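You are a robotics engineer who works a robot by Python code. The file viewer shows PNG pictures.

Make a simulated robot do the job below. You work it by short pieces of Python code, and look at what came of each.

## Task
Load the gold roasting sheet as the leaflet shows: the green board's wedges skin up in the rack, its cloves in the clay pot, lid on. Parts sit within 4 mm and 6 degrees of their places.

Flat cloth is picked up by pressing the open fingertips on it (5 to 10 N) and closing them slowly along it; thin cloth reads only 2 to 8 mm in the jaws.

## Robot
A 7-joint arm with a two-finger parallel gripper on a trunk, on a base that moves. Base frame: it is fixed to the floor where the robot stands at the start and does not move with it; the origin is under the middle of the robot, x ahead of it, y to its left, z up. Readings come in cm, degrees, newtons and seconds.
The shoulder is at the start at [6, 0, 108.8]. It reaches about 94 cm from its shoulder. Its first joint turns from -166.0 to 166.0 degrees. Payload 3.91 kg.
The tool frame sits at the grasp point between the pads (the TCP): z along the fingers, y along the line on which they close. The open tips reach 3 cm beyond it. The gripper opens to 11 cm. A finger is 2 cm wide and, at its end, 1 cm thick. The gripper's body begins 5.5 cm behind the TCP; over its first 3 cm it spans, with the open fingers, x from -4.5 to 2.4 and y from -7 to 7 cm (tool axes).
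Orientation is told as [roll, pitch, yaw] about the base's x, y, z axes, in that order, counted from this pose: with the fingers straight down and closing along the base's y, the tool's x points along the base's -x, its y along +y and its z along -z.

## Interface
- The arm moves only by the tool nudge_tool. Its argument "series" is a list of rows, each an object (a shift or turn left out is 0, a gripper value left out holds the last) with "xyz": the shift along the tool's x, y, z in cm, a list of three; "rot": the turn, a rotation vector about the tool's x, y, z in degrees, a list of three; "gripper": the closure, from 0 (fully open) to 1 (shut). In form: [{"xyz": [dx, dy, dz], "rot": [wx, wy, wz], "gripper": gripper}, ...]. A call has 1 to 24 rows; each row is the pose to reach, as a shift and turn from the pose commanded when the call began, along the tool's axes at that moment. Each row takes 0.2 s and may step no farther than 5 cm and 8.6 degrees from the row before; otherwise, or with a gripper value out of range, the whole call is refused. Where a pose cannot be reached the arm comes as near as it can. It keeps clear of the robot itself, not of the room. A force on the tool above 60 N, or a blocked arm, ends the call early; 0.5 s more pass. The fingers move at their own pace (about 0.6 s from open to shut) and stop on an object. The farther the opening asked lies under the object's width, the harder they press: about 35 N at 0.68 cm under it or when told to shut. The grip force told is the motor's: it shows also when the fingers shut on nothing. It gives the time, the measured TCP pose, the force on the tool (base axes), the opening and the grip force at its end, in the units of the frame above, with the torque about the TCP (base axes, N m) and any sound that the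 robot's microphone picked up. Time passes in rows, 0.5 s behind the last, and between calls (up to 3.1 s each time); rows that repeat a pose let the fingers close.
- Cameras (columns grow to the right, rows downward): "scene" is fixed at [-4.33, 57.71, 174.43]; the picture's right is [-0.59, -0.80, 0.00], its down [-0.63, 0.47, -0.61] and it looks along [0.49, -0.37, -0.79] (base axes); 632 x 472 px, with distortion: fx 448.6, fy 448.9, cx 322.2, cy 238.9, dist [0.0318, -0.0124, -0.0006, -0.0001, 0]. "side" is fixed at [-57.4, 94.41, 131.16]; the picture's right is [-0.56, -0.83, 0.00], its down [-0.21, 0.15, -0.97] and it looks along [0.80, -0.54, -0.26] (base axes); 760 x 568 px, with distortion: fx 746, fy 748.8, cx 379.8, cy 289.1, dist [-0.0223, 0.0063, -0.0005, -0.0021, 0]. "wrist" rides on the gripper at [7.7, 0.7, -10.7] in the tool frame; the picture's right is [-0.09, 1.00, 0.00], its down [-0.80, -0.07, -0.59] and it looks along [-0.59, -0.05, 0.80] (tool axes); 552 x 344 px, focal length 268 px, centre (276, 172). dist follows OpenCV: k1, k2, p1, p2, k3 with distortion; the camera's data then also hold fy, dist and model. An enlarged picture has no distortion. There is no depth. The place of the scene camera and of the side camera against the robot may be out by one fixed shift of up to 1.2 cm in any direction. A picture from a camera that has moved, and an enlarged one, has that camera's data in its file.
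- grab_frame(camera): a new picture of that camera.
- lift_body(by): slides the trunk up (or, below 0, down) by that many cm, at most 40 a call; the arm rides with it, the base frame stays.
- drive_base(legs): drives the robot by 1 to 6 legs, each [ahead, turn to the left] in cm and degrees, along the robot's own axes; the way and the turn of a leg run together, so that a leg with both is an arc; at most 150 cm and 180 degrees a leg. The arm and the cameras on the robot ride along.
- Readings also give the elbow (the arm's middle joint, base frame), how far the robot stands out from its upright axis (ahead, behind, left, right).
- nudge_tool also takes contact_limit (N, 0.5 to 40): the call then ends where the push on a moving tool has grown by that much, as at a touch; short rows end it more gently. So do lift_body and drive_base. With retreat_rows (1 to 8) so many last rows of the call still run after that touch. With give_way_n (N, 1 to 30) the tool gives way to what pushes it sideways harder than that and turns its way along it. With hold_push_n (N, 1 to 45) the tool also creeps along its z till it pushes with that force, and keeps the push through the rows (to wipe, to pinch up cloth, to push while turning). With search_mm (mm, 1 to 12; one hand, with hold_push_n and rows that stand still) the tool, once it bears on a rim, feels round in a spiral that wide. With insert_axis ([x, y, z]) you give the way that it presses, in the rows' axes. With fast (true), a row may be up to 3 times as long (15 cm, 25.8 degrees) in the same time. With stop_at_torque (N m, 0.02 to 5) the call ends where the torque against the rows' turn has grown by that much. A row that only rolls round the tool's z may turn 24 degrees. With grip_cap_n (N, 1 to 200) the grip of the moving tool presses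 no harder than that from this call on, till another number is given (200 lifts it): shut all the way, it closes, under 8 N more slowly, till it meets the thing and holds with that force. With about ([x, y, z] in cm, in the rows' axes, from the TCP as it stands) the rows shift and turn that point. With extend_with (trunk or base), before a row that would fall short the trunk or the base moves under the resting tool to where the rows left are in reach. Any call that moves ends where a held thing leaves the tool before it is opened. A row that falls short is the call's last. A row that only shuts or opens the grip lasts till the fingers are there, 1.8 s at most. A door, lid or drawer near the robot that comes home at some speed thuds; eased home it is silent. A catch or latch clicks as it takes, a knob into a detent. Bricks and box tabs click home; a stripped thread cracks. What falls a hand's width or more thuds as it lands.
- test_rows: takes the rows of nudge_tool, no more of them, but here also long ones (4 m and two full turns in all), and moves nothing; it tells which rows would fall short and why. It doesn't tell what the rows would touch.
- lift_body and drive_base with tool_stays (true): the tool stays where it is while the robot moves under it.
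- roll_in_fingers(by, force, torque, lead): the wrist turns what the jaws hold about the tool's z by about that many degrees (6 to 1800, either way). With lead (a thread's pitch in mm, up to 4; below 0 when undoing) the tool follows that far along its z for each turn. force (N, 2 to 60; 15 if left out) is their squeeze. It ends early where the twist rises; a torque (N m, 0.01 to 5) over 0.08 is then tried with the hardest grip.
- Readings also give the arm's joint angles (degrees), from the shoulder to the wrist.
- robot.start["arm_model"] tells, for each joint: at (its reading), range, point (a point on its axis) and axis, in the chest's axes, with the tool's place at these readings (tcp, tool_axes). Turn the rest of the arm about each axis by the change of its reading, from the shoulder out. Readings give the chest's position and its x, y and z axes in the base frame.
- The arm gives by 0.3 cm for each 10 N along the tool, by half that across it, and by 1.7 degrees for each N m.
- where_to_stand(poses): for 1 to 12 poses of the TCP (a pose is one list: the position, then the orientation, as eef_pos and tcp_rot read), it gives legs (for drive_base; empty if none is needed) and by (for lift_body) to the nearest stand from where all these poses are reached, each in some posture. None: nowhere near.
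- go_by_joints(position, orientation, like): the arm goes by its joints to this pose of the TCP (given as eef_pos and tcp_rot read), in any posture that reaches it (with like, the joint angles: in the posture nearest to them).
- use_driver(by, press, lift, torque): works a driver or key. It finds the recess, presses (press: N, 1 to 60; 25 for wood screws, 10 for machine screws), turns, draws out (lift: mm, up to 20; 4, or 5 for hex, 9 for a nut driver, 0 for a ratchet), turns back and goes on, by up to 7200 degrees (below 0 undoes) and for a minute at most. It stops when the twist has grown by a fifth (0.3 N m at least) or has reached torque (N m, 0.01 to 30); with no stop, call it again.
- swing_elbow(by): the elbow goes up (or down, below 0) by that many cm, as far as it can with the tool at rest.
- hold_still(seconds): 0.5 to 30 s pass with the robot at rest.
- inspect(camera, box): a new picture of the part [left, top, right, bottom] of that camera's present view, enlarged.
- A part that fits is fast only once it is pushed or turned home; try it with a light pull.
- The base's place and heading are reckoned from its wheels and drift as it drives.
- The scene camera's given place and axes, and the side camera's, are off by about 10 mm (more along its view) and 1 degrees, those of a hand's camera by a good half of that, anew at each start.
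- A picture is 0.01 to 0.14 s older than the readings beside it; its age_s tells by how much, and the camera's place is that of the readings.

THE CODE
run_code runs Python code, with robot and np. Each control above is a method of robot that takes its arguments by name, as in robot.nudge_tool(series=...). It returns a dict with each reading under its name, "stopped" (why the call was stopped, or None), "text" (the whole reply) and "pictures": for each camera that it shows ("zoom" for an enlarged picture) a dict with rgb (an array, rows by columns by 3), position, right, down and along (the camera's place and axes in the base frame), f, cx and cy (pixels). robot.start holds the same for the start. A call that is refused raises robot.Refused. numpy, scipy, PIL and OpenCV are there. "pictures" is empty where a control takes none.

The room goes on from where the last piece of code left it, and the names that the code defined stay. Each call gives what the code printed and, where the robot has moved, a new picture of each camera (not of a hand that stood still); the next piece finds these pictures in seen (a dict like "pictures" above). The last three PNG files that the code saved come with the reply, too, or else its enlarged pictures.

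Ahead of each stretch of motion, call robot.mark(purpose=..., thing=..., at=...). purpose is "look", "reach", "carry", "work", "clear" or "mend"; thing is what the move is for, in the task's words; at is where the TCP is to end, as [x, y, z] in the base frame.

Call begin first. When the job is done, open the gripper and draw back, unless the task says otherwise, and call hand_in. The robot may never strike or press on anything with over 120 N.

Request:
begin()

```text
The code runs in /workdir/runs/start0.
clock: 0.0
eef_pos: [35.96, -20.17, 107.36]
tcp_rot: [0.0, -0.1, 0.0]
wrist_force: [0.4, 0.1, 0.2]
wrist_torque: [0.01, 0.01, 0.03]
opening: 11.0
gripper_force: 0.0
joint angles: [37.8, 3.7, 4.0, 124.4, -0.3, 51.9, -33.6]
elbow: [10.95, -3.85, 146.38]
trunk travel left (down, up): [-53.3, 7.7]
robot x, y, heading: [-0.24, -0.25, 0.1]
stands out: [41.8, 25.0, 26.2, 27.1]
chest position: [-0.09, 0.02, 108.88]
chest axes: [[1.0, 0.0, 0.0], [0.0, 1.0, 0.0], [0.0, 0.0, 1.0]]
at 0 s; pictures: scene, wrist, side
```

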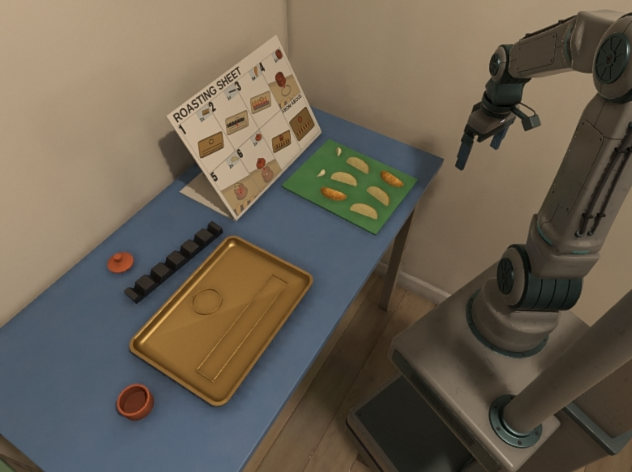

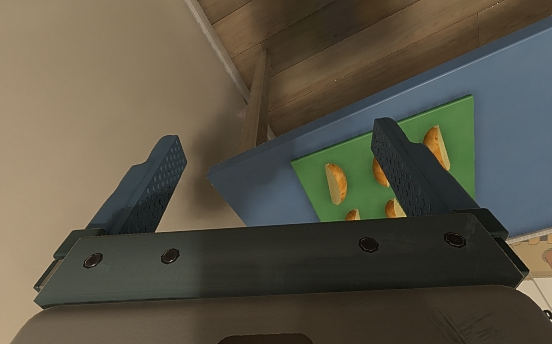

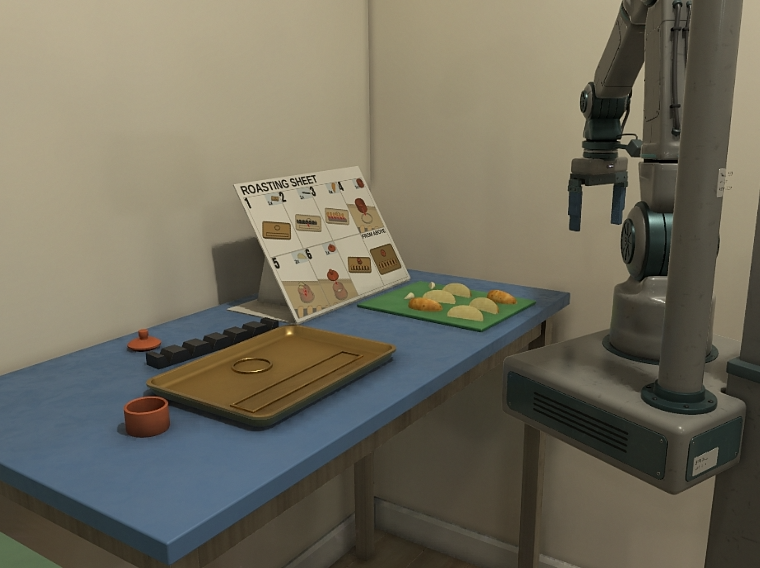

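```python
from PIL import Image
print(robot.start.keys())
print(robot.start['arm_model'])
def zoom(cam, box, name=None):
    r=robot.inspect(camera=cam, box=box)
    p=r['pictures']['zoom']
    if name: Image.fromarray(p['rgb']).save(name)
    return p
z1=zoom('side',[225,155,425,330],'a.png')
z2=zoom('scene',[160,30,330,225],'b.png')
print({k:(v if k!='rgb' else v.shape) for k,v in z1.items()})
```

```text
dict_keys(['stopped', 'text', 'clock', 'eef_pos', 'tcp_rot', 'wrist_force', 'wrist_torque', 'opening', 'gripper_force', 'joint angles', 'elbow', 'trunk travel left (down, up)', 'robot x, y, heading', 'stands out', 'chest position', 'chest axes', 'pictures', 'arm_model'])
{'at': [37.81, 3.66, 4.03, 124.44, -0.33, 51.91, -33.58], 'range': [[-164.0, 164.0], [-84.0, 118.0], [-147.0, 147.0], [2.0, 147.0], [-164.0, 164.0], [-115.0, 115.0], [-172.0, 172.0]], 'point': [[6.0, 0.0, -15.99], [6.0, 0.0, 0.01], [6.57, -0.45, 11.38], [11.05, -3.59, 37.69], [20.32, -9.77, 33.76], [35.93, -20.13, 19.07], [35.93, -20.13, 12.07]], 'axis': [[0.0, 0.0, -1.0], [0.6131, 0.79, 0.0], [0.0503, -0.0391, 0.998], [0.5561, 0.8311, 0.0045], [0.6557, -0.4354, -0.6168], [0.5531, 0.8331, -0.0001], [0.0, -0.0001, -1.0]], 'slides': [False, False, False, False, False, False, False], 'tcp': [35.93, -20.13, -1.43], 'tool_axes': [[-1.0, 0.0001, 0.0], [0.0001, 1.0, -0.0001], [0.0, -0.0001, -1.0]]}
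{'position': array([-57.4 ,  94.41, 131.16]), 'right': array([-0.564 , -0.8257,  0.    ]), 'down': array([-0.2149,  0.1468, -0.9656]), 'along': array([ 0.7973, -0.5446, -0.2602]), 'f': 2430.5, 'cx': 558.2, 'cy': 435.5, 'age_s': 0.022, 'rgb': (568, 760, 3)}
at 0 s; pictures: a.png, b.png
```

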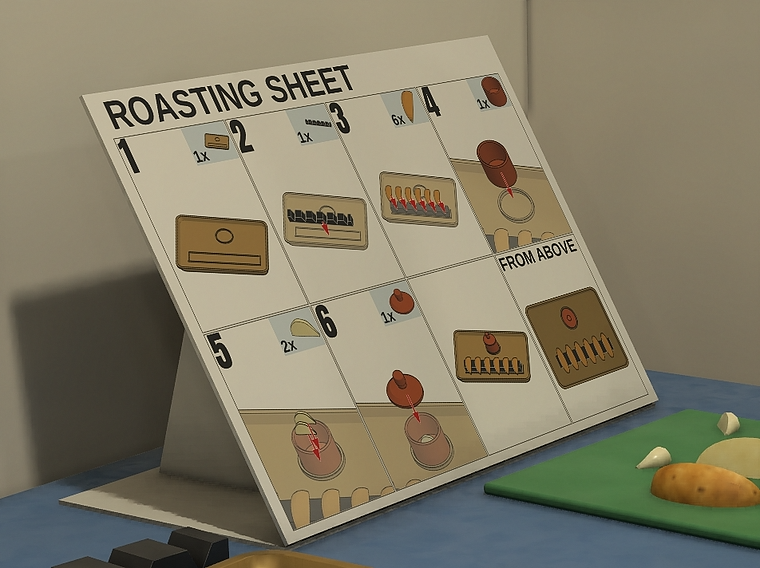

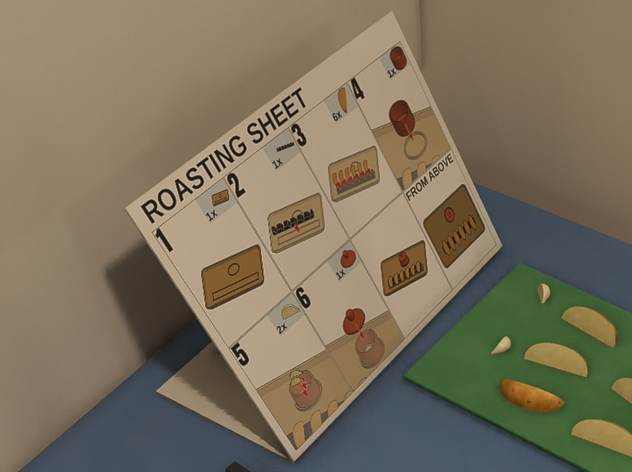

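```python
z1=zoom('side',[280,175,385,250],'a.png')
z2=zoom('side',[330,225,415,290],'b.png')
z3=zoom('side',[270,240,365,320],'c.png')
```

```text
at 0 s; pictures: a.png, b.png, c.png
```

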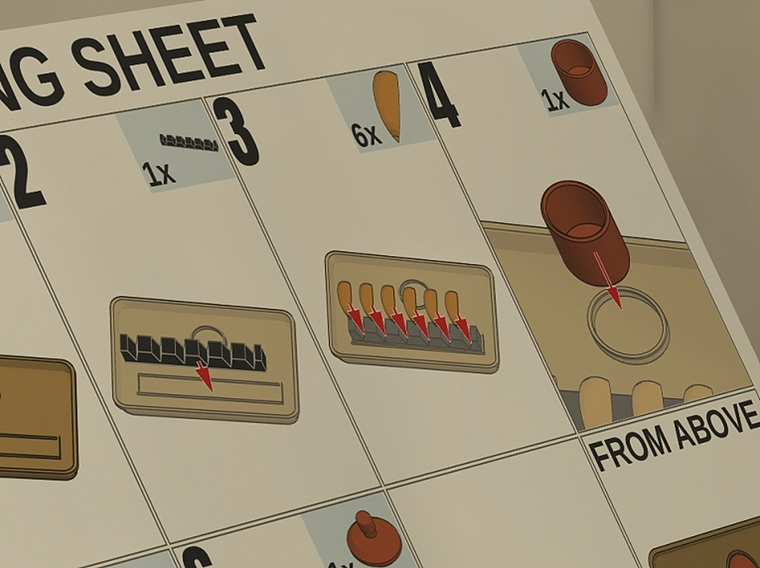

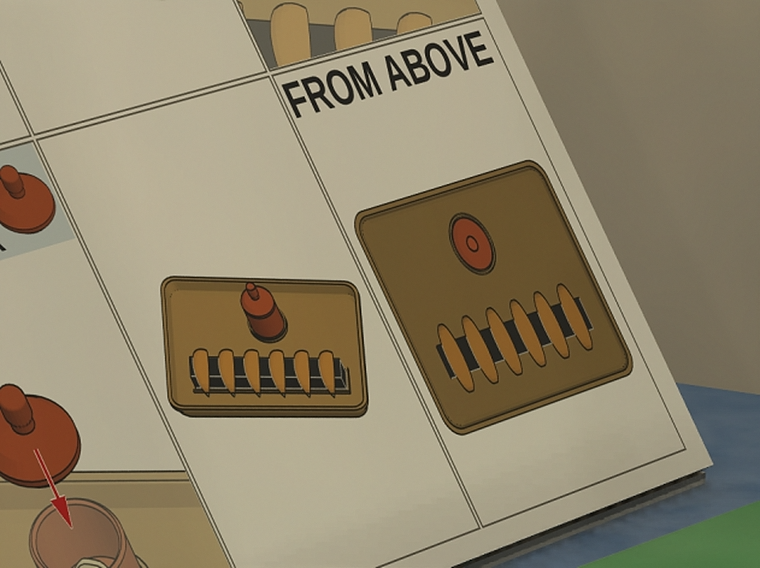

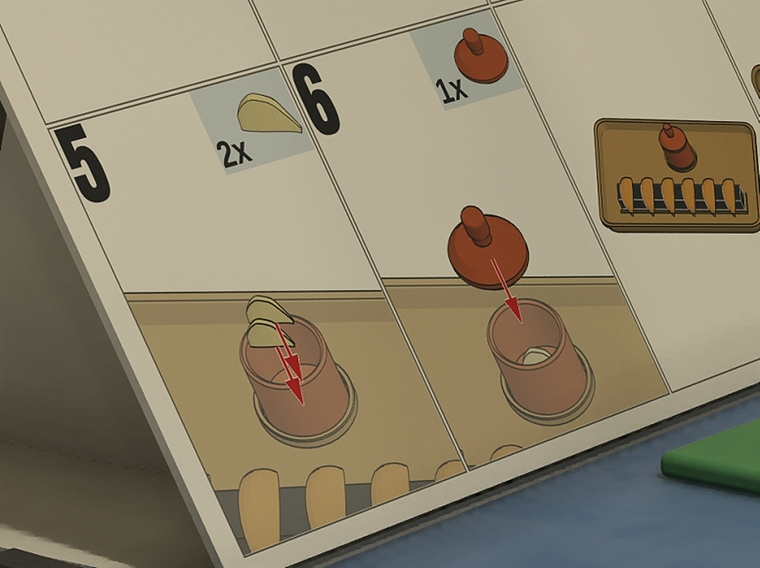

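```python
zb=zoom('scene',[280,132,420,237],'a.png')
zr=zoom('scene',[100,210,240,315],'b.png')
zs=zoom('scene',[110,228,330,412],'c.png')
```

```text
at 0 s; pictures: a.png, b.png, c.png
```

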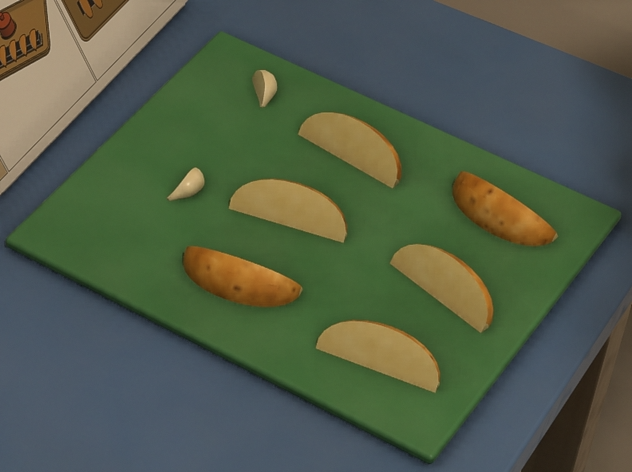

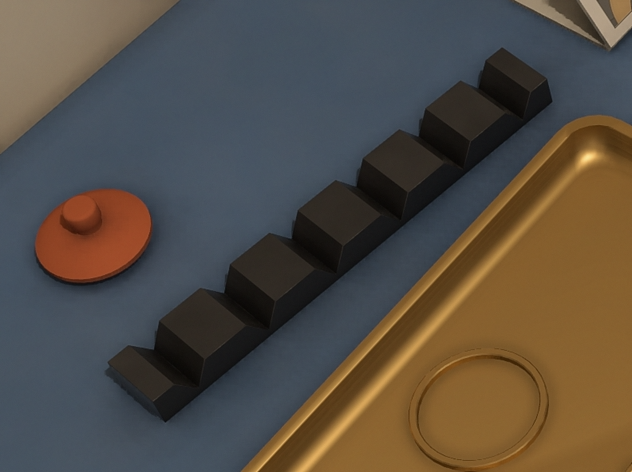

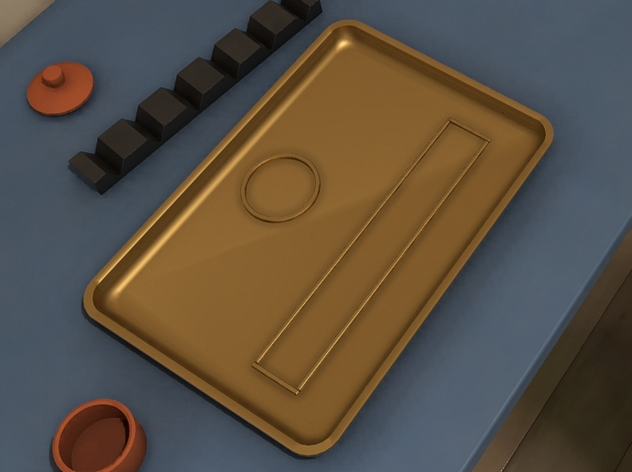

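```python
sb=zoom('side',[390,255,530,360],'a.png')
sr=zoom('side',[120,290,290,400],'b.png')
ss=zoom('side',[130,290,400,450],'c.png')
```

```text
at 0 s; pictures: a.png, b.png, c.png
```

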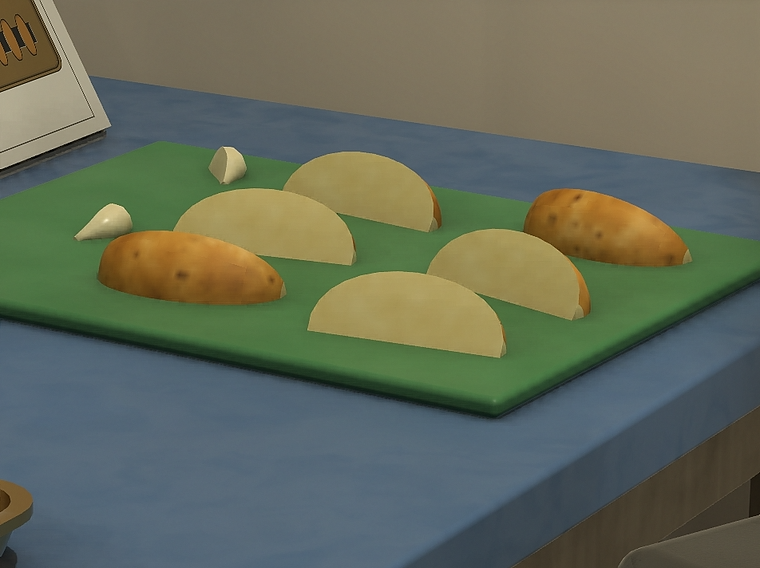

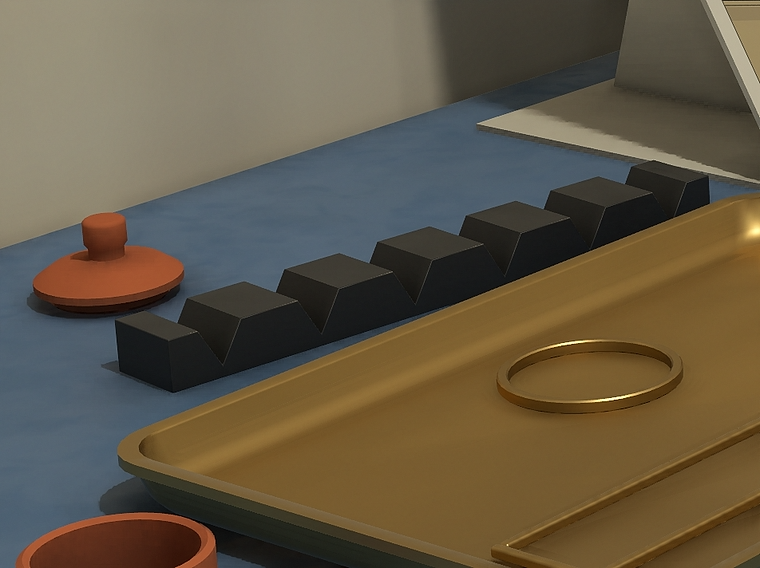

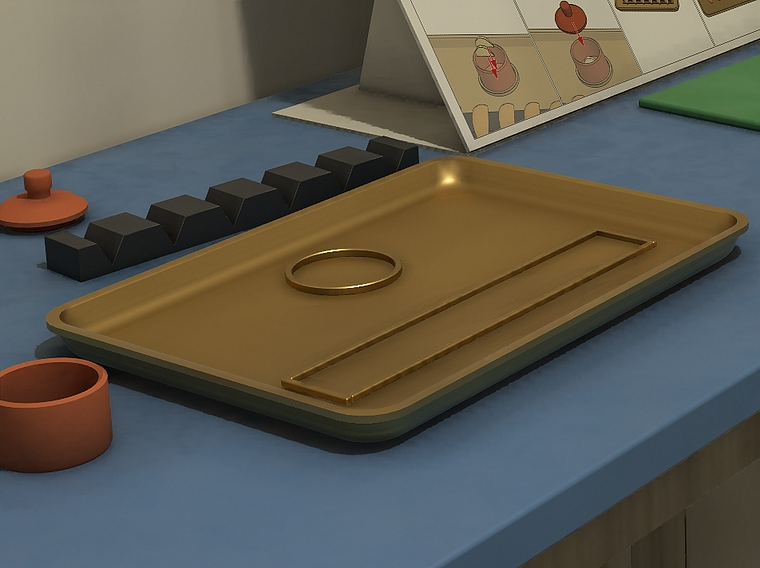

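```python
import cv2
from scipy.spatial.transform import Rotation as Rot
from scipy.optimize import least_squares
np.set_printoptions(precision=2, suppress=True, linewidth=160)
def ray(p,uv):
    d=np.array(p['along'])+np.array(p['right'])*(uv[0]-p['cx'])/p['f']+np.array(p['down'])*(uv[1]-p['cy'])/p.get('fy',p['f'])
    return np.array(p['position'],float), d/np.linalg.norm(d)
def proj(p,X):
    d=np.atleast_2d(X)-np.array(p['position'])
    z=d@np.array(p['along'])
    return np.stack([p['cx']+p['f']*(d@np.array(p['right']))/z, p['cy']+p.get('fy',p['f'])*(d@np.array(p['down']))/z],-1).squeeze()
def tri(*obs):
    A=np.zeros((3,3));b=np.zeros(3);rs=[]
    for p,uv in obs:
        o,d=ray(p,uv);M=np.eye(3)-np.outer(d,d);A+=M;b+=M@o;rs.append((o,M))
    X=np.linalg.solve(A,b)
    return X,[float(np.linalg.norm(M@(X-o))) for o,M in rs]
def onz(p,uv,z):
    o,d=ray(p,uv);return o+d*(z-o[2])/d[2]
pairs={'board near':((zb,(431,460)),(sb,(497,404))),
'board far':((zb,(222,32)),(sb,(160,141))),
'w1a':((zb,(316,347)),(sb,(307,330))),'w1b':((zb,(437,392)),(sb,(501,358))),
'w2b':((zb,(482,332)),(sb,(572,320))),
'w3b':((zb,(344,242)),(sb,(352,265))),
'w4b':((zb,(394,187)),(sb,(429,232))),
'clove tip':((zb,(168,199)),(sb,(75,239))),
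'rack bl':((zr,(166,421)),(sr,(173,392))),
'rack tl':((zr,(156,403)),(sr,(168,342))),
'rack tl2':((zr,(108,363)),(sr,(115,320))),
'rack tr':((zr,(547,79)),(sr,(709,176))),
'rack tr2':((zr,(502,48)),(sr,(654,160))),
'fr1':((zs,(251,366)),(ss,(281,382))),
'fr2':((zs,(298,394)),(ss,(349,400))),
'fr3':((zs,(491,140)),(ss,(657,242))),
'fr4':((zs,(450,118)),(ss,(598,231))),
'ring':((zs,(280.5,188)),(ss,(344,270))),
'knob':((zr,(80,208)),(sr,(103,218))),
}
for k,v in pairs.items(): print(k,*tri(*v))
w0=robot.start['pictures']['wrist'];print({k:(v if k!='rgb' else v.shape) for k,v in w0.items()})
wb=zoom('wrist',[285,85,495,235],'a.png')
zp=zoom('scene',[95,372,175,432],'b.png')
sp=zoom('side',[100,380,195,450],'c.png')
```

```text
board near [42.65  4.7  87.3 ] [1.4964928573752658, 1.4964928573752552]
board far [78.11 -7.62 87.47] [1.506010658869544, 1.5060106588695363]
w1a [52.85  4.75 87.45] [1.4285477535998903, 1.4285477535998847]
w1b [46.12  1.36 87.47] [1.4548659931370125, 1.454865993137012]
w2b [47.98 -3.72 87.52] [1.5027589265217411, 1.5027589265217487]
w3b [58.35 -1.89 87.51] [1.503332663799818, 1.5033326637998148]
w4b [60.18 -7.36 87.51] [1.5237507260548826, 1.5237507260548906]
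clove tip [67.61  4.5  87.48] [1.4359590620236935, 1.4359590620236984]
rack bl [60.   60.09 86.32] [1.0986819555795617, 1.098681955579562]
rack tl [59.81 60.09 88.34] [1.0094085248893834, 1.0094085248893883]
rack tl2 [63.28 61.04 88.39] [1.089696675471426, 1.0896966754714137]
rack tr [66.23 34.79 88.55] [1.2296535242256976, 1.229653524225677]
rack tr2 [69.65 35.72 88.57] [1.2408497157556242, 1.240849715755622]
fr1 [38.13 56.74 86.98] [1.0150906099400303, 1.0150906099400425]
fr2 [33.94 54.87 87.03] [1.0064630616037304, 1.006463061603718]
fr3 [43.95 30.05 87.27] [1.2382751084860726, 1.2382751084860653]
fr4 [48.2  31.65 87.07] [1.2485002767442097, 1.2485002767442008]
ring [50.83 47.41 87.14] [1.128010164925857, 1.1280101649258538]
knob [72.11 58.65 89.61] [1.090821855818636, 1.0908218558186422]
{'position': array([ 28.11, -19.39, 118.06]), 'right': array([0.09, 1.  , 0.  ]), 'down': array([ 0.8 , -0.07,  0.6 ]), 'along': array([ 0.59, -0.05, -0.8 ]), 'f': 268.1, 'cx': 276.0, 'cy': 172.0, 'age_s': 0.022, 'rgb': (344, 552, 3)}
at 0 s; pictures: a.png, b.png, c.png
```

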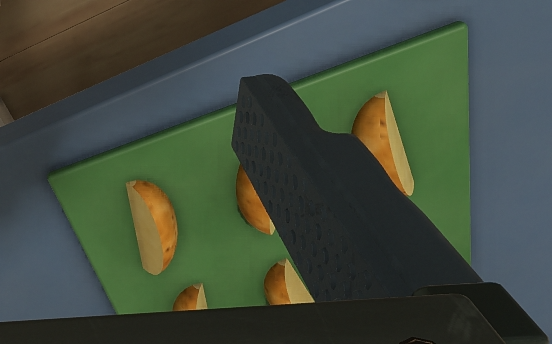

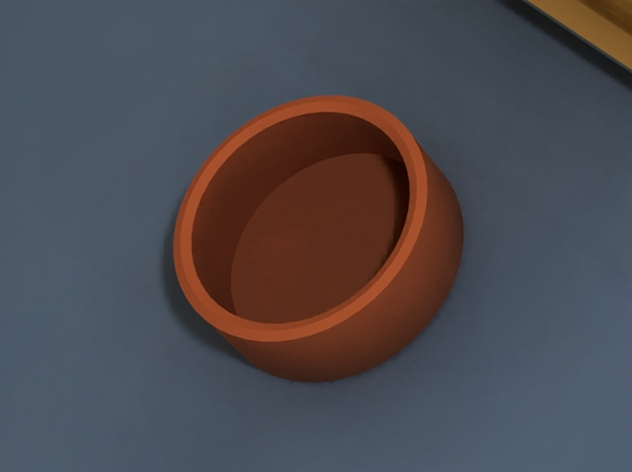

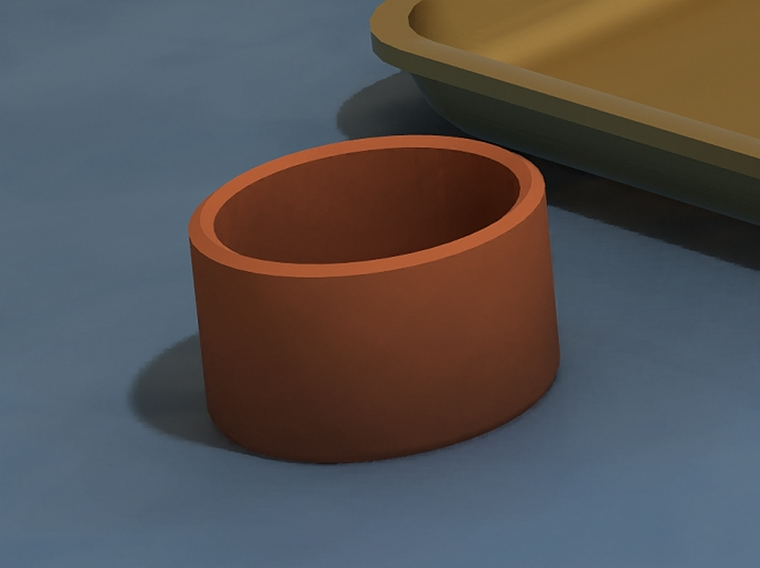

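```python
zg0=zoom('scene',[440,100,545,178],'a.png')
sg0=zoom('side',[540,145,667,240],'b.png')
wf0=robot.grab_frame(camera='wrist')
print(wf0.keys())
Image.fromarray(wf0['pictures']['wrist']['rgb']).resize((1104,688),Image.LANCZOS).save('c.png')
np.set_printoptions(precision=4)
print({k:(v if k!='rgb' else v.shape) for k,v in w0.items()})
print({k:(v if k!='rgb' else v.shape) for k,v in robot.start['pictures']['scene'].items()})
print(robot.start['eef_pos'],robot.start['tcp_rot'])
np.set_printoptions(precision=2)
R0=np.diag([-1.,1,-1])
def Rof(rpy): return Rot.from_euler('xyz',rpy,degrees=True).as_matrix()@R0
def rpyof(R): return Rot.from_matrix(R@R0.T).as_euler('xyz',degrees=True)
P=np.array(robot.start['eef_pos']);R=Rof(robot.start['tcp_rot'])
for y in (5.5,6.5,-5.5,-6.5):
    for x in (1,-1):
        X=P+R@np.array([x,y,3]); print(x,y,proj(zg0,X),proj(sg0,X),2*proj(w0,X))
```

```text
dict_keys(['stopped', 'text', 'taken', 'pictures'])
{'position': array([ 28.11, -19.39, 118.06]), 'right': array([0.0881, 0.9961, 0.0007]), 'down': array([ 0.8003, -0.0712,  0.5953]), 'along': array([ 0.5931, -0.0519, -0.8035]), 'f': 268.1, 'cx': 276.0, 'cy': 172.0, 'age_s': 0.022, 'rgb': (344, 552, 3)}
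{'position': array([ -4.33,  57.71, 174.43]), 'right': array([-0.5943, -0.8043,  0.    ]), 'down': array([-0.6345,  0.4689, -0.6144]), 'along': array([ 0.4942, -0.3651, -0.789 ]), 'f': 448.6, 'cx': 322.2, 'cy': 238.9, 'fy': 448.9, 'dist': array([ 0.0318, -0.0124, -0.0006, -0.0001,  0.    ]), 'model': 'radial', 'age_s': 0.029, 'rgb': (472, 632, 3)}
[35.96, -20.17, 107.36] [0.0, -0.1, 0.0]
1 5.5 [227.63 412.27] [246.61 541.15] [743.48 235.3 ]
-1 5.5 [186.83 382.45] [197.97 531.19] [735.23 297.  ]
1 6.5 [209.28 423.41] [225.14 544.57] [780.29 232.33]
-1 6.5 [168.51 393.37] [176.56 534.53] [769.29 294.45]
1 -5.5 [421.12 294.83] [472.11 505.24] [354.9 266.6]
-1 -5.5 [380.07 267.23] [423.01 496.07] [374.66 323.94]
1 -6.5 [437.98 284.6 ] [491.7  502.12] [321.   269.33]
-1 -6.5 [396.91 257.19] [442.57 493.02] [343.11 326.29]
at 0 s; pictures: a.png, b.png, c.png
```

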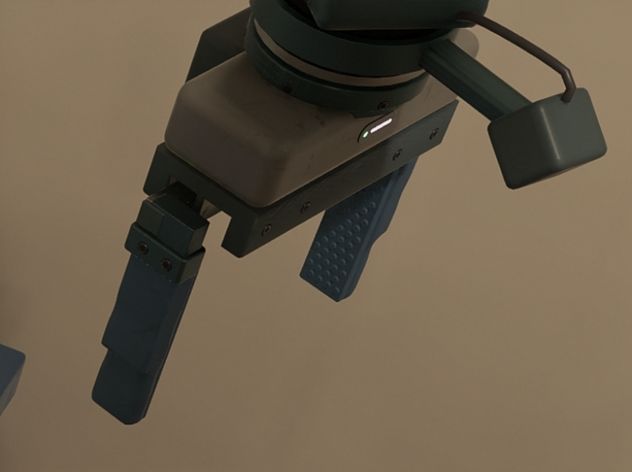

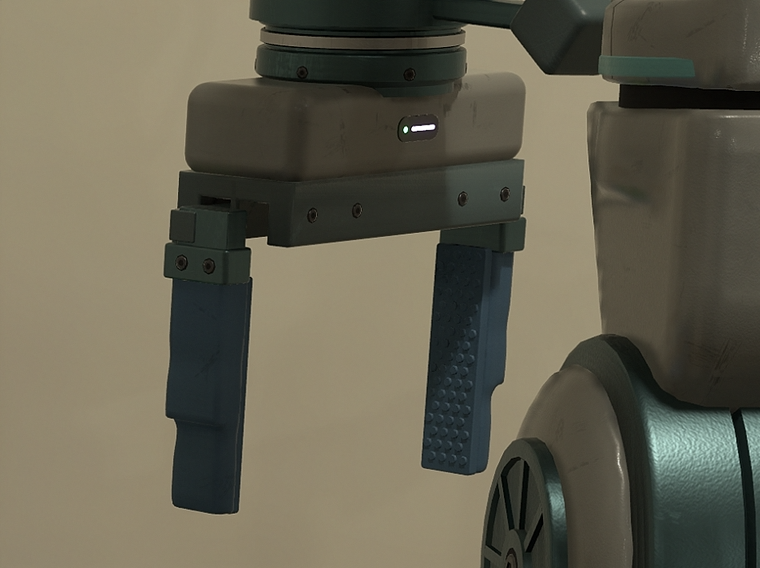

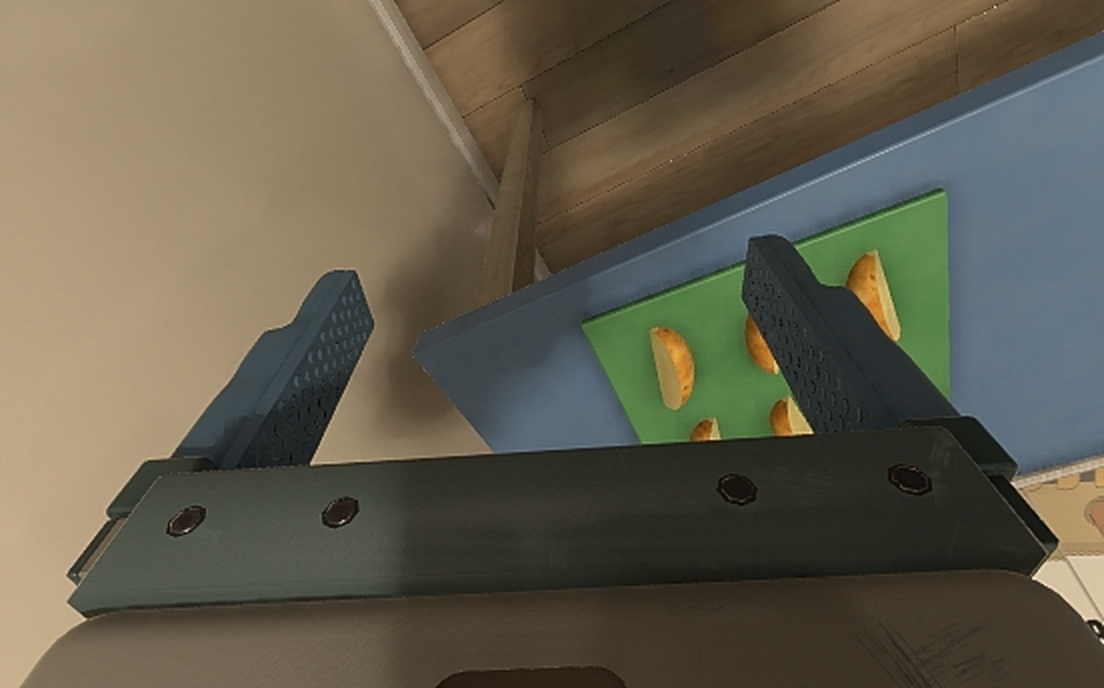

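```python
zf1=zoom('scene',[160,325,265,403],'a.png')
zf2=zoom('scene',[187,255,292,333],'b.png')
sf1=zoom('side',[200,340,327,435],'c.png')
```

```text
at 0 s; pictures: a.png, b.png, c.png
```

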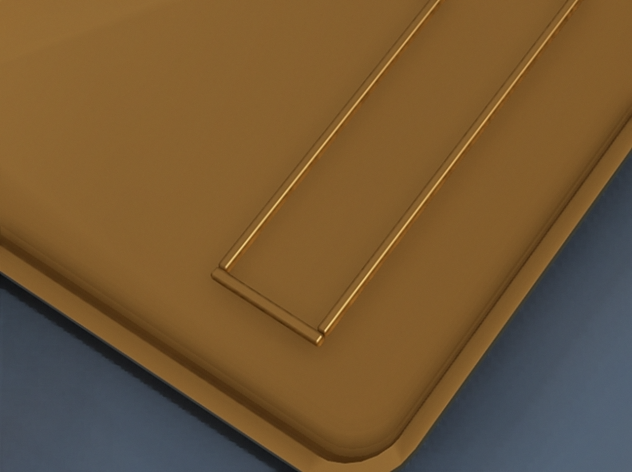

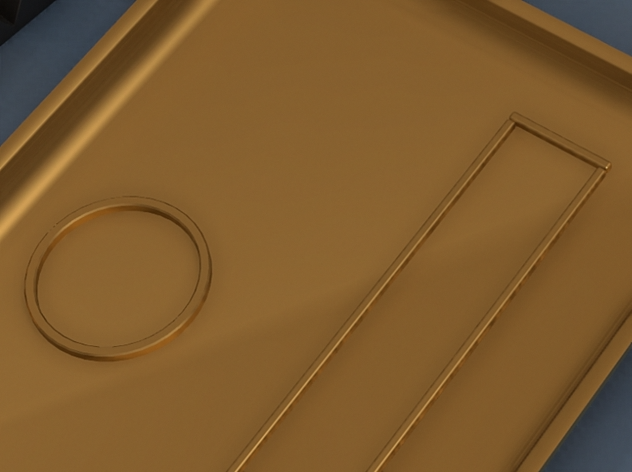

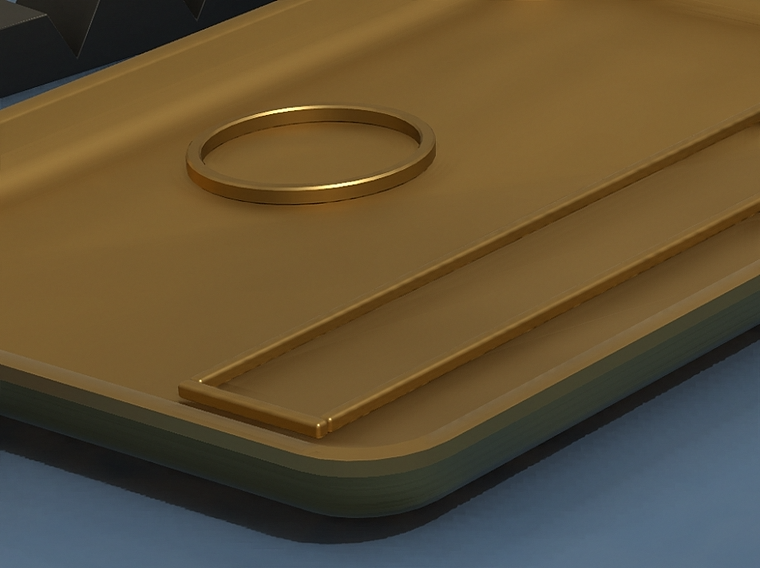

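```python
sf2=zoom('side',[245,295,372,390],'a.png')
zt=zoom('scene',[350,135,455,213],'b.png')
st=zoom('side',[455,260,582,355],'c.png')
```

```text
at 0 s; pictures: a.png, b.png, c.png
```

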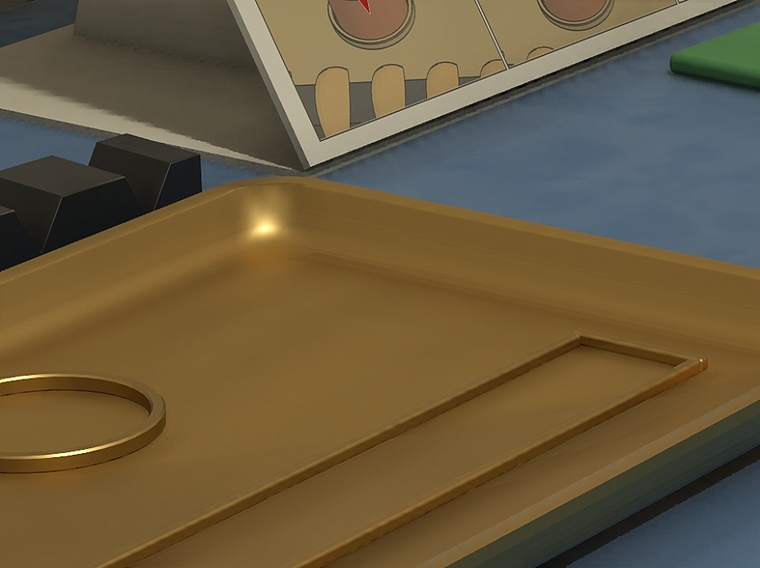

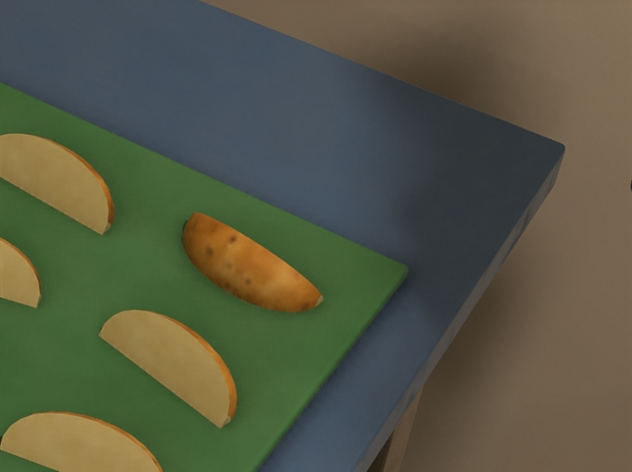

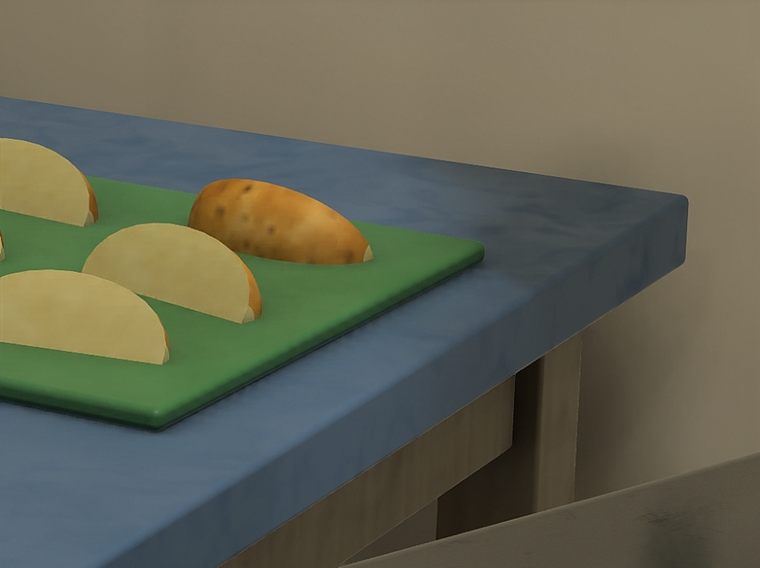

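```python
OBS=[] # cam, pic, uv, name, toolpose, sigma(px of that picture)
def meta(p): return {k:v for k,v in p.items() if k!='rgb'}
def add(cam,p,d,tp=None,s=1.5):
    for n,uv in d.items(): OBS.append((cam,meta(p),np.array(uv,float),n,tp,s))
T0=(P.copy(),R.copy())
w0x=dict(w0);w0x.update(f=w0['f']*2,cx=w0['cx']*2,cy=w0['cy']*2)
add('scene',zg0,{'t:s1':(266,230),'t:s2':(305,208),'t:s3':(397,155),'t:s4':(434,134),'t:fmn':(300,277),'t:fmp':(338,302)},T0)
add('side',sg0,{'t:s1':(312,215),'t:s2':(357,211),'t:s3':(463,199),'t:s4':(505,194),'t:fmn':(421,467),'t:fmp':(470,475),'t:fpp':(238,513)},T0)
add('wrist',w0x,{'t:s1':(910,479),'t:s2':(737,489),'t:s3':(340,511),'t:s4':(186,521),'t:fmn':(374,325),'t:fmp':(355,270),'t:fpp':(750,238),'t:fpn':(742,298)},T0,2)
add('scene',zb,{'bN':(431,460),'bF':(222,32),'bR':(621,214),'bL':(5,242),'w1a':(316,347),'w1b':(437,392),'w2b':(482,332),'w3b':(344,242),'w4b':(394,187),'ct':(168,199)})
add('side',sb,{'bN':(497,404),'bF':(160,141),'w1a':(307,330),'w1b':(501,358),'w2b':(572,320),'w3b':(352,265),'w4b':(429,232),'ct':(75,239)})
add('side',st,{'bR':(484,244),'tR':(688,196)},s=2); add('scene',zt,{'bR':(408,267),'tR':(565,146)},s=2)
add('side',sf2,{'bL':(670,56)},s=2)
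add('wrist',wb,{'bN':(467,23),'bR':(49,177),'w1b':(386,91)}); add('wrist',w0x,{'tR':(414,353)},s=2)
add('scene',zr,{'rb0':(166,421),'r0n':(156,403),'r0f':(108,363),'r13n':(547,79),'r13f':(502,48),'r2n':(203,358),'r4n':(273,301),'r6n':(341,246),'r8n':(406,191),'r10n':(469,139),'r2f':(158,321),'r4f':(229,265),'r6f':(297,211),'r8f':(362,158),'r10f':(425,108)})
add('side',sr,{'rb0':(173,392),'r0n':(168,342),'r0f':(115,320),'r13n':(709,176),'r13f':(654,160),'r2n':(241,319),'r4n':(339,289),'r6n':(432,260),'r8n':(520,232),'r10n':(603,207),'r2f':(187,299),'r4f':(284,270),'r6f':(377,242),'r8f':(466,215),'r10f':(549,190)})
add('scene',zf1,{'f1':(211,274),'f2':(319,342)},s=2);add('side',sf1,{'f1':(178,385),'f2':(319,425),'ring':(311,147)},s=2)
add('scene',zf2,{'f3':(611,164),'f4i':(516,121),'ring':(118,276)},s=2);add('side',sf2,{'f3':(708,358),'f4i':(581,337)},s=2)
LEVEL={'board':['w1a','w1b','w2b','w3b','w4b'],'bc':['bN','bF','bR','bL'],'rack':[n for n in set(o[3] for o in OBS) if n[0]=='r' and n[-1] in 'nf'],'frame':['f1','f2','f3','f4i']}
CAL={c:np.zeros(6) for c in ('scene','side','wrist')}
def fix(cam,p,c=None):
    c=CAL[cam] if c is None else c
    M=np.stack([p['right'],p['down'],p['along']],1)
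    M2=M@Rot.from_rotvec(np.radians(c[3:])).as_matrix()
    q=dict(p);q.update(position=np.array(p['position'])+M@c[:3],right=M2[:,0],down=M2[:,1],along=M2[:,2]);return q
LM={}
def toolpts(t):
    sx,sz,a,b,fx,fz=t
    return {'t:s1':[sx,b,sz],'t:s2':[sx,a,sz],'t:s3':[sx,-a,sz],'t:s4':[sx,-b,sz],'t:fmn':[-fx,-5.5,fz],'t:fmp':[fx,-5.5,fz],'t:fpp':[fx,5.5,fz],'t:fpn':[-fx,5.5,fz]}
TP=np.array([2.4,-6.5,3,5.5,0.95,3])
ZFIX={}
def BA(verbose=True):
    global TP
    names=sorted(set(o[3] for o in OBS if not o[3].startswith('t:')))
    for n in names:
        if n not in LM:
            oo=[(fix(o[0],o[1]),o[2]) for o in OBS if o[3]==n]
            LM[n]=tri(*oo)[0] if len(oo)>1 else onz(oo[0][0],oo[0][1],87)
    cams=list(CAL)
    x0=np.concatenate([CAL[c] for c in cams]+[TP]+[LM[n] for n in names])
    ci=np.array([cams.index(o[0]) for o in OBS]);Ms=np.array([np.stack([o[1]['right'],o[1]['down'],o[1]['along']],1) for o in OBS]);Ps=np.array([o[1]['position'] for o in OBS])
    fs=np.array([o[1]['f'] for o in OBS]);cs=np.array([[o[1]['cx'],o[1]['cy']] for o in OBS]);uv=np.array([o[2] for o in OBS]);sg=np.array([o[5] for o in OBS])
    def res(x,full=False):
        C=x[:18].reshape(3,6);tp=toolpts(x[18:24]);L=dict(zip(names,x[24:].reshape(-1,3)))
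        X=np.array([o[4][0]+o[4][1]@np.array(tp[o[3]]) if o[3].startswith('t:') else L[o[3]] for o in OBS])
        Rc=Rot.from_rotvec(np.radians(C[:,3:])).as_matrix()
        d=np.einsum('nij,ni->nj',Ms,X-Ps)-C[ci,:3]
        d=np.einsum('nij,ni->nj',Rc[ci],d)
        e=(cs+fs[:,None]*d[:,:2]/d[:,2:]-uv)
        if full: return e
        r=[(e/sg[:,None]).ravel(),(C[:2]/[1,1,1.5,1,1,1]).ravel(),C[2]/[.5,.5,.6,.6,.6,.6],[(x[22]-.95)/.05,(x[23]-2.97)/.04]]
        for g,ns in LEVEL.items():
            z=np.array([L[n][2] for n in ns]);r.append((z-z.mean())/.02)
            if g in ZFIX: r.append([(z.mean()-ZFIX[g][0])/ZFIX[g][1]])
        return np.concatenate(r)
    s=least_squares(res,x0,loss='soft_l1',f_scale=2)
    x=s.x
    for i,c in enumerate(cams): CAL[c]=x[6*i:6*i+6].copy()
    TP=x[18:24].copy();LM.update(dict(zip(names,x[24:].reshape(-1,3))))
    e=res(x,True);sd=np.sqrt(np.diag(np.linalg.pinv(s.jac.T@s.jac)))
    print('rms',np.sqrt((e**2).mean()),CAL,TP,'\nsd',sd[:18])
    for o,ee in zip(OBS,e):
        if np.linalg.norm(ee)>2.2*o[5]: print(' big',o[0],o[3],ee)
    if verbose:
        for i,n in enumerate(names): print(n,LM[n],sd[24+3*i:27+3*i])
BA()
```

```text
rms 0.5591799835845227 {'scene': array([ 0.65, -0.42,  0.48, -0.26,  1.38, -0.44]), 'side': array([ 1.33,  0.44,  2.12,  0.  , -0.24,  0.4 ]), 'wrist': array([-0.06, -0.02,  0.21,  0.09, -0.12,  0.03])} [ 2.24 -6.31  2.49  4.53  0.95  2.97] 
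sd [0.44 0.39 0.55 0.22 0.25 0.19 0.48 0.27 0.8  0.12 0.21 0.14 0.04 0.07 0.07 0.25 0.18 0.15]
bF [77.23 -9.53 86.8 ] [0.37 0.24 0.14]
bL [69.49 12.68 86.8 ] [0.32 0.25 0.14]
bN [41.85  2.87 86.8 ] [0.12 0.14 0.14]
bR [ 49.59 -19.27  86.8 ] [0.15 0.11 0.14]
ct [66.66  2.68 86.91] [0.31 0.24 0.18]
f1 [36.95 54.9  86.9 ] [0.28 0.38 0.17]
f2 [32.84 53.15 86.9 ] [0.28 0.36 0.17]
f3 [43.02 28.29 86.9 ] [0.22 0.26 0.17]
f4i [46.74 30.18 86.89] [0.24 0.28 0.17]
r0f [61.74 59.08 88.15] [0.35 0.44 0.19]
r0n [58.29 58.17 88.15] [0.33 0.43 0.19]
r10f [67.02 39.32 88.15] [0.33 0.35 0.19]
r10n [63.73 38.42 88.15] [0.31 0.34 0.19]
r13f [68.32 33.93 88.15] [0.33 0.33 0.19]
r13n [64.93 33.02 88.15] [0.3  0.32 0.19]
r2f [62.56 56.13 88.15] [0.34 0.43 0.19]
r2n [59.24 55.21 88.15] [0.33 0.42 0.19]
r4f [63.64 51.94 88.15] [0.34 0.41 0.19]
r4n [60.3  51.03 88.15] [0.32 0.4  0.19]
r6f [64.74 47.74 88.15] [0.33 0.39 0.19]
r6n [61.39 46.84 88.15] [0.32 0.38 0.19]
r8f [65.9  43.5  88.15] [0.33 0.37 0.19]
r8n [62.59 42.61 88.15] [0.31 0.36 0.19]
rb0 [58.46 58.15 86.14] [0.35 0.43 0.22]
ring [49.64 45.6  86.94] [0.29 0.35 0.19]
tR [ 51.54 -31.92  86.12] [0.21 0.19 0.17]
w1a [51.98  2.95 86.92] [0.19 0.18 0.13]
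w1b [45.33 -0.44 86.93] [0.13 0.13 0.13]
w2b [47.26 -5.62 86.93] [0.16 0.15 0.13]
w3b [57.52 -3.75 86.92] [0.22 0.18 0.13]
w4b [59.36 -9.23 86.92] [0.23 0.17 0.13]
at 0 s; pictures: none, as the robot has not moved
```

```python
def undist(p,uv):
    K=np.array([[p['f'],0,p['cx']],[0,p['fy'],p['cy']],[0,0,1]])
    return cv2.undistortPoints(np.array([[uv]],float),K,np.array(p['dist']),P=K).ravel()
S0=robot.start['pictures']['scene'];D0=robot.start['pictures']['side']
Sf=fix('scene',S0);Df=fix('side',D0)
print('table near corner',onz(Df,undist(D0,(167,545)),86.12))
print('platform FL',tri((Sf,undist(S0,(392,345))),(Df,undist(D0,(504,360)))))
print('platform RL',tri((Sf,undist(S0,(505,471))),(Df,undist(D0,(682,432)))))
print('base FL', onz(Sf,undist(S0,(347,420)),30),onz(Sf,undist(S0,(347,420)),20))
print('pot rim',tri((fix('scene',zp),(300,218)),(fix('side',sp),(367,205))))
print('knob',tri((fix('scene',zr),(80,208)),(fix('side',sr),(103,218))))
print('leaflet',[tri((Sf,undist(S0,a)),(Df,undist(D0,b)))[0] for a,b in [((236,220),(298,322)),((323,133),(410,278)),((167,117),(234,184)),((276,35),(358,166))]])
print('leg',tri((Sf,undist(S0,(385,310))),(Df,undist(D0,(528,560)))), onz(Sf,undist(S0,(385,310)),0))
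def Rtool(yaw,tilt=0):
    return Rof([0,0,yaw])@Rot.from_rotvec([0,np.radians(tilt),0]).as_matrix()
poses=[[63.3,46,89.5,0,0,104.7],[63.3,46,98,0,0,104.7],[40,41.6,90,0,0,112.3],[70.6,56.7,91,0,0,104],[70.6,56.7,98,0,0,104],[38.5,67,90,0,0,112],[71,-7,90,0,0,30],
 [53,-13,90,*rpyof(Rtool(125,31))],[62,-7,90,*rpyof(Rtool(125,-31))],[36,51,90,*rpyof(Rtool(112,31))],[44,31,90,*rpyof(Rtool(112,-31))]]
print(robot.where_to_stand(poses=[[float(a) for a in p] for p in poses]))
```

```text
table near corner [ 9.86 73.34 86.12]
platform FL (array([16.03, 22.04, 92.83]), [0.11406784219445339, 0.1140678421944431])
platform RL (array([-11.69,  21.4 ,  92.34]), [0.6217939729330001, 0.6217939729329965])
base FL [21.74 23.42 30.  ] [23.54 21.11 20.  ]
pot rim (array([37.41, 66.54, 89.59]), [0.005698493103803971, 0.005698493103795507])
knob (array([70.41, 56.69, 89.35]), [0.05217783935133491, 0.052177839351347254])
leaflet [array([66.07, 28.49, 86.79]), array([80.55, -9.51, 86.88]), array([ 79.43,  34.12, 112.35]), array([ 94.99,  -4.33, 112.16])]
leg (array([ 42.27, -11.82,  31.47]), [0.9325934868971276, 0.9325934868971311]) [ 53.2  -26.01   0.  ]
{'stopped': None, 'text': 'legs: [[0.0, 36.9], [37.5, 0.0], [0.0, -21.9]]\nby: -30.0', 'legs': [[0.0, 36.9], [37.5, 0.0], [0.0, -21.9]], 'by': -30.0, 'pictures': {}}
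at 0 s; pictures: scene, wrist, side
```

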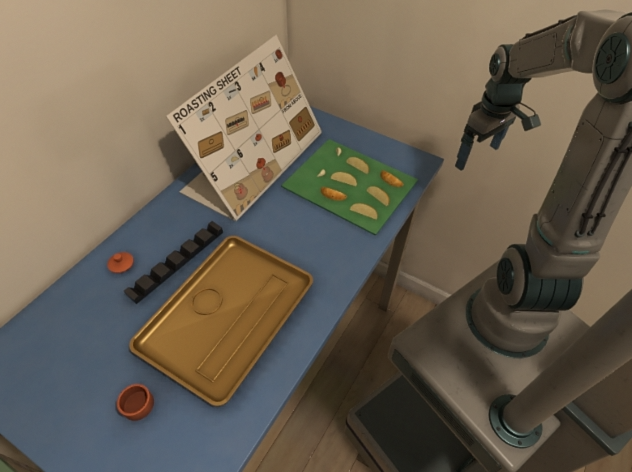

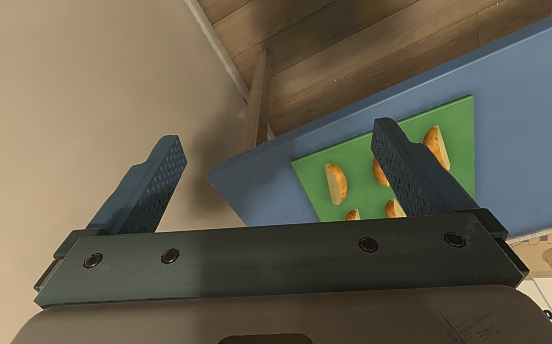

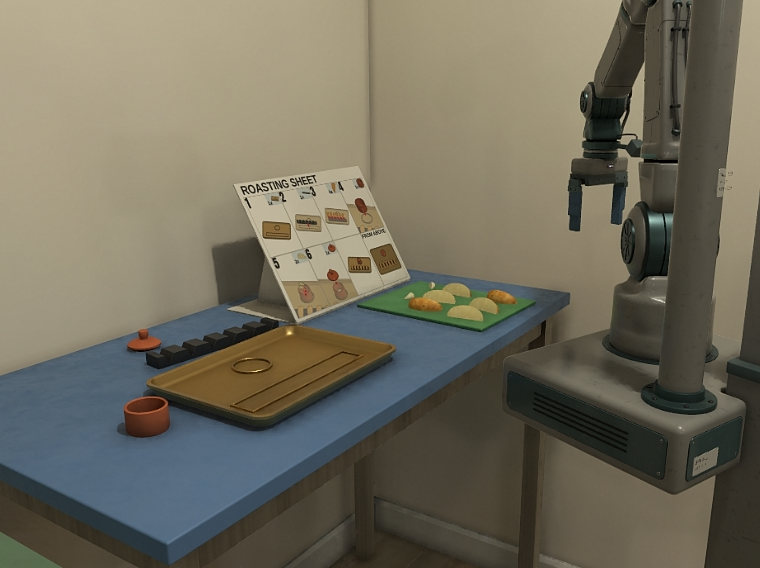

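```python
zw1=zoom('scene',[308,143,413,222],'a.png')
sw1=zoom('side',[398,255,525,350],'b.png')
ww1=zoom('wrist',[300,150,392,222],'c.png')
ww2=zoom('wrist',[390,115,482,180])
zl=zoom('scene',[80,230,185,308]);sl=zoom('side',[110,300,237,395])
zr2=zoom('scene',[122,215,228,310]);sr2=zoom('side',[140,290,285,395])
```

```text
at 0 s; pictures: a.png, b.png, c.png
```

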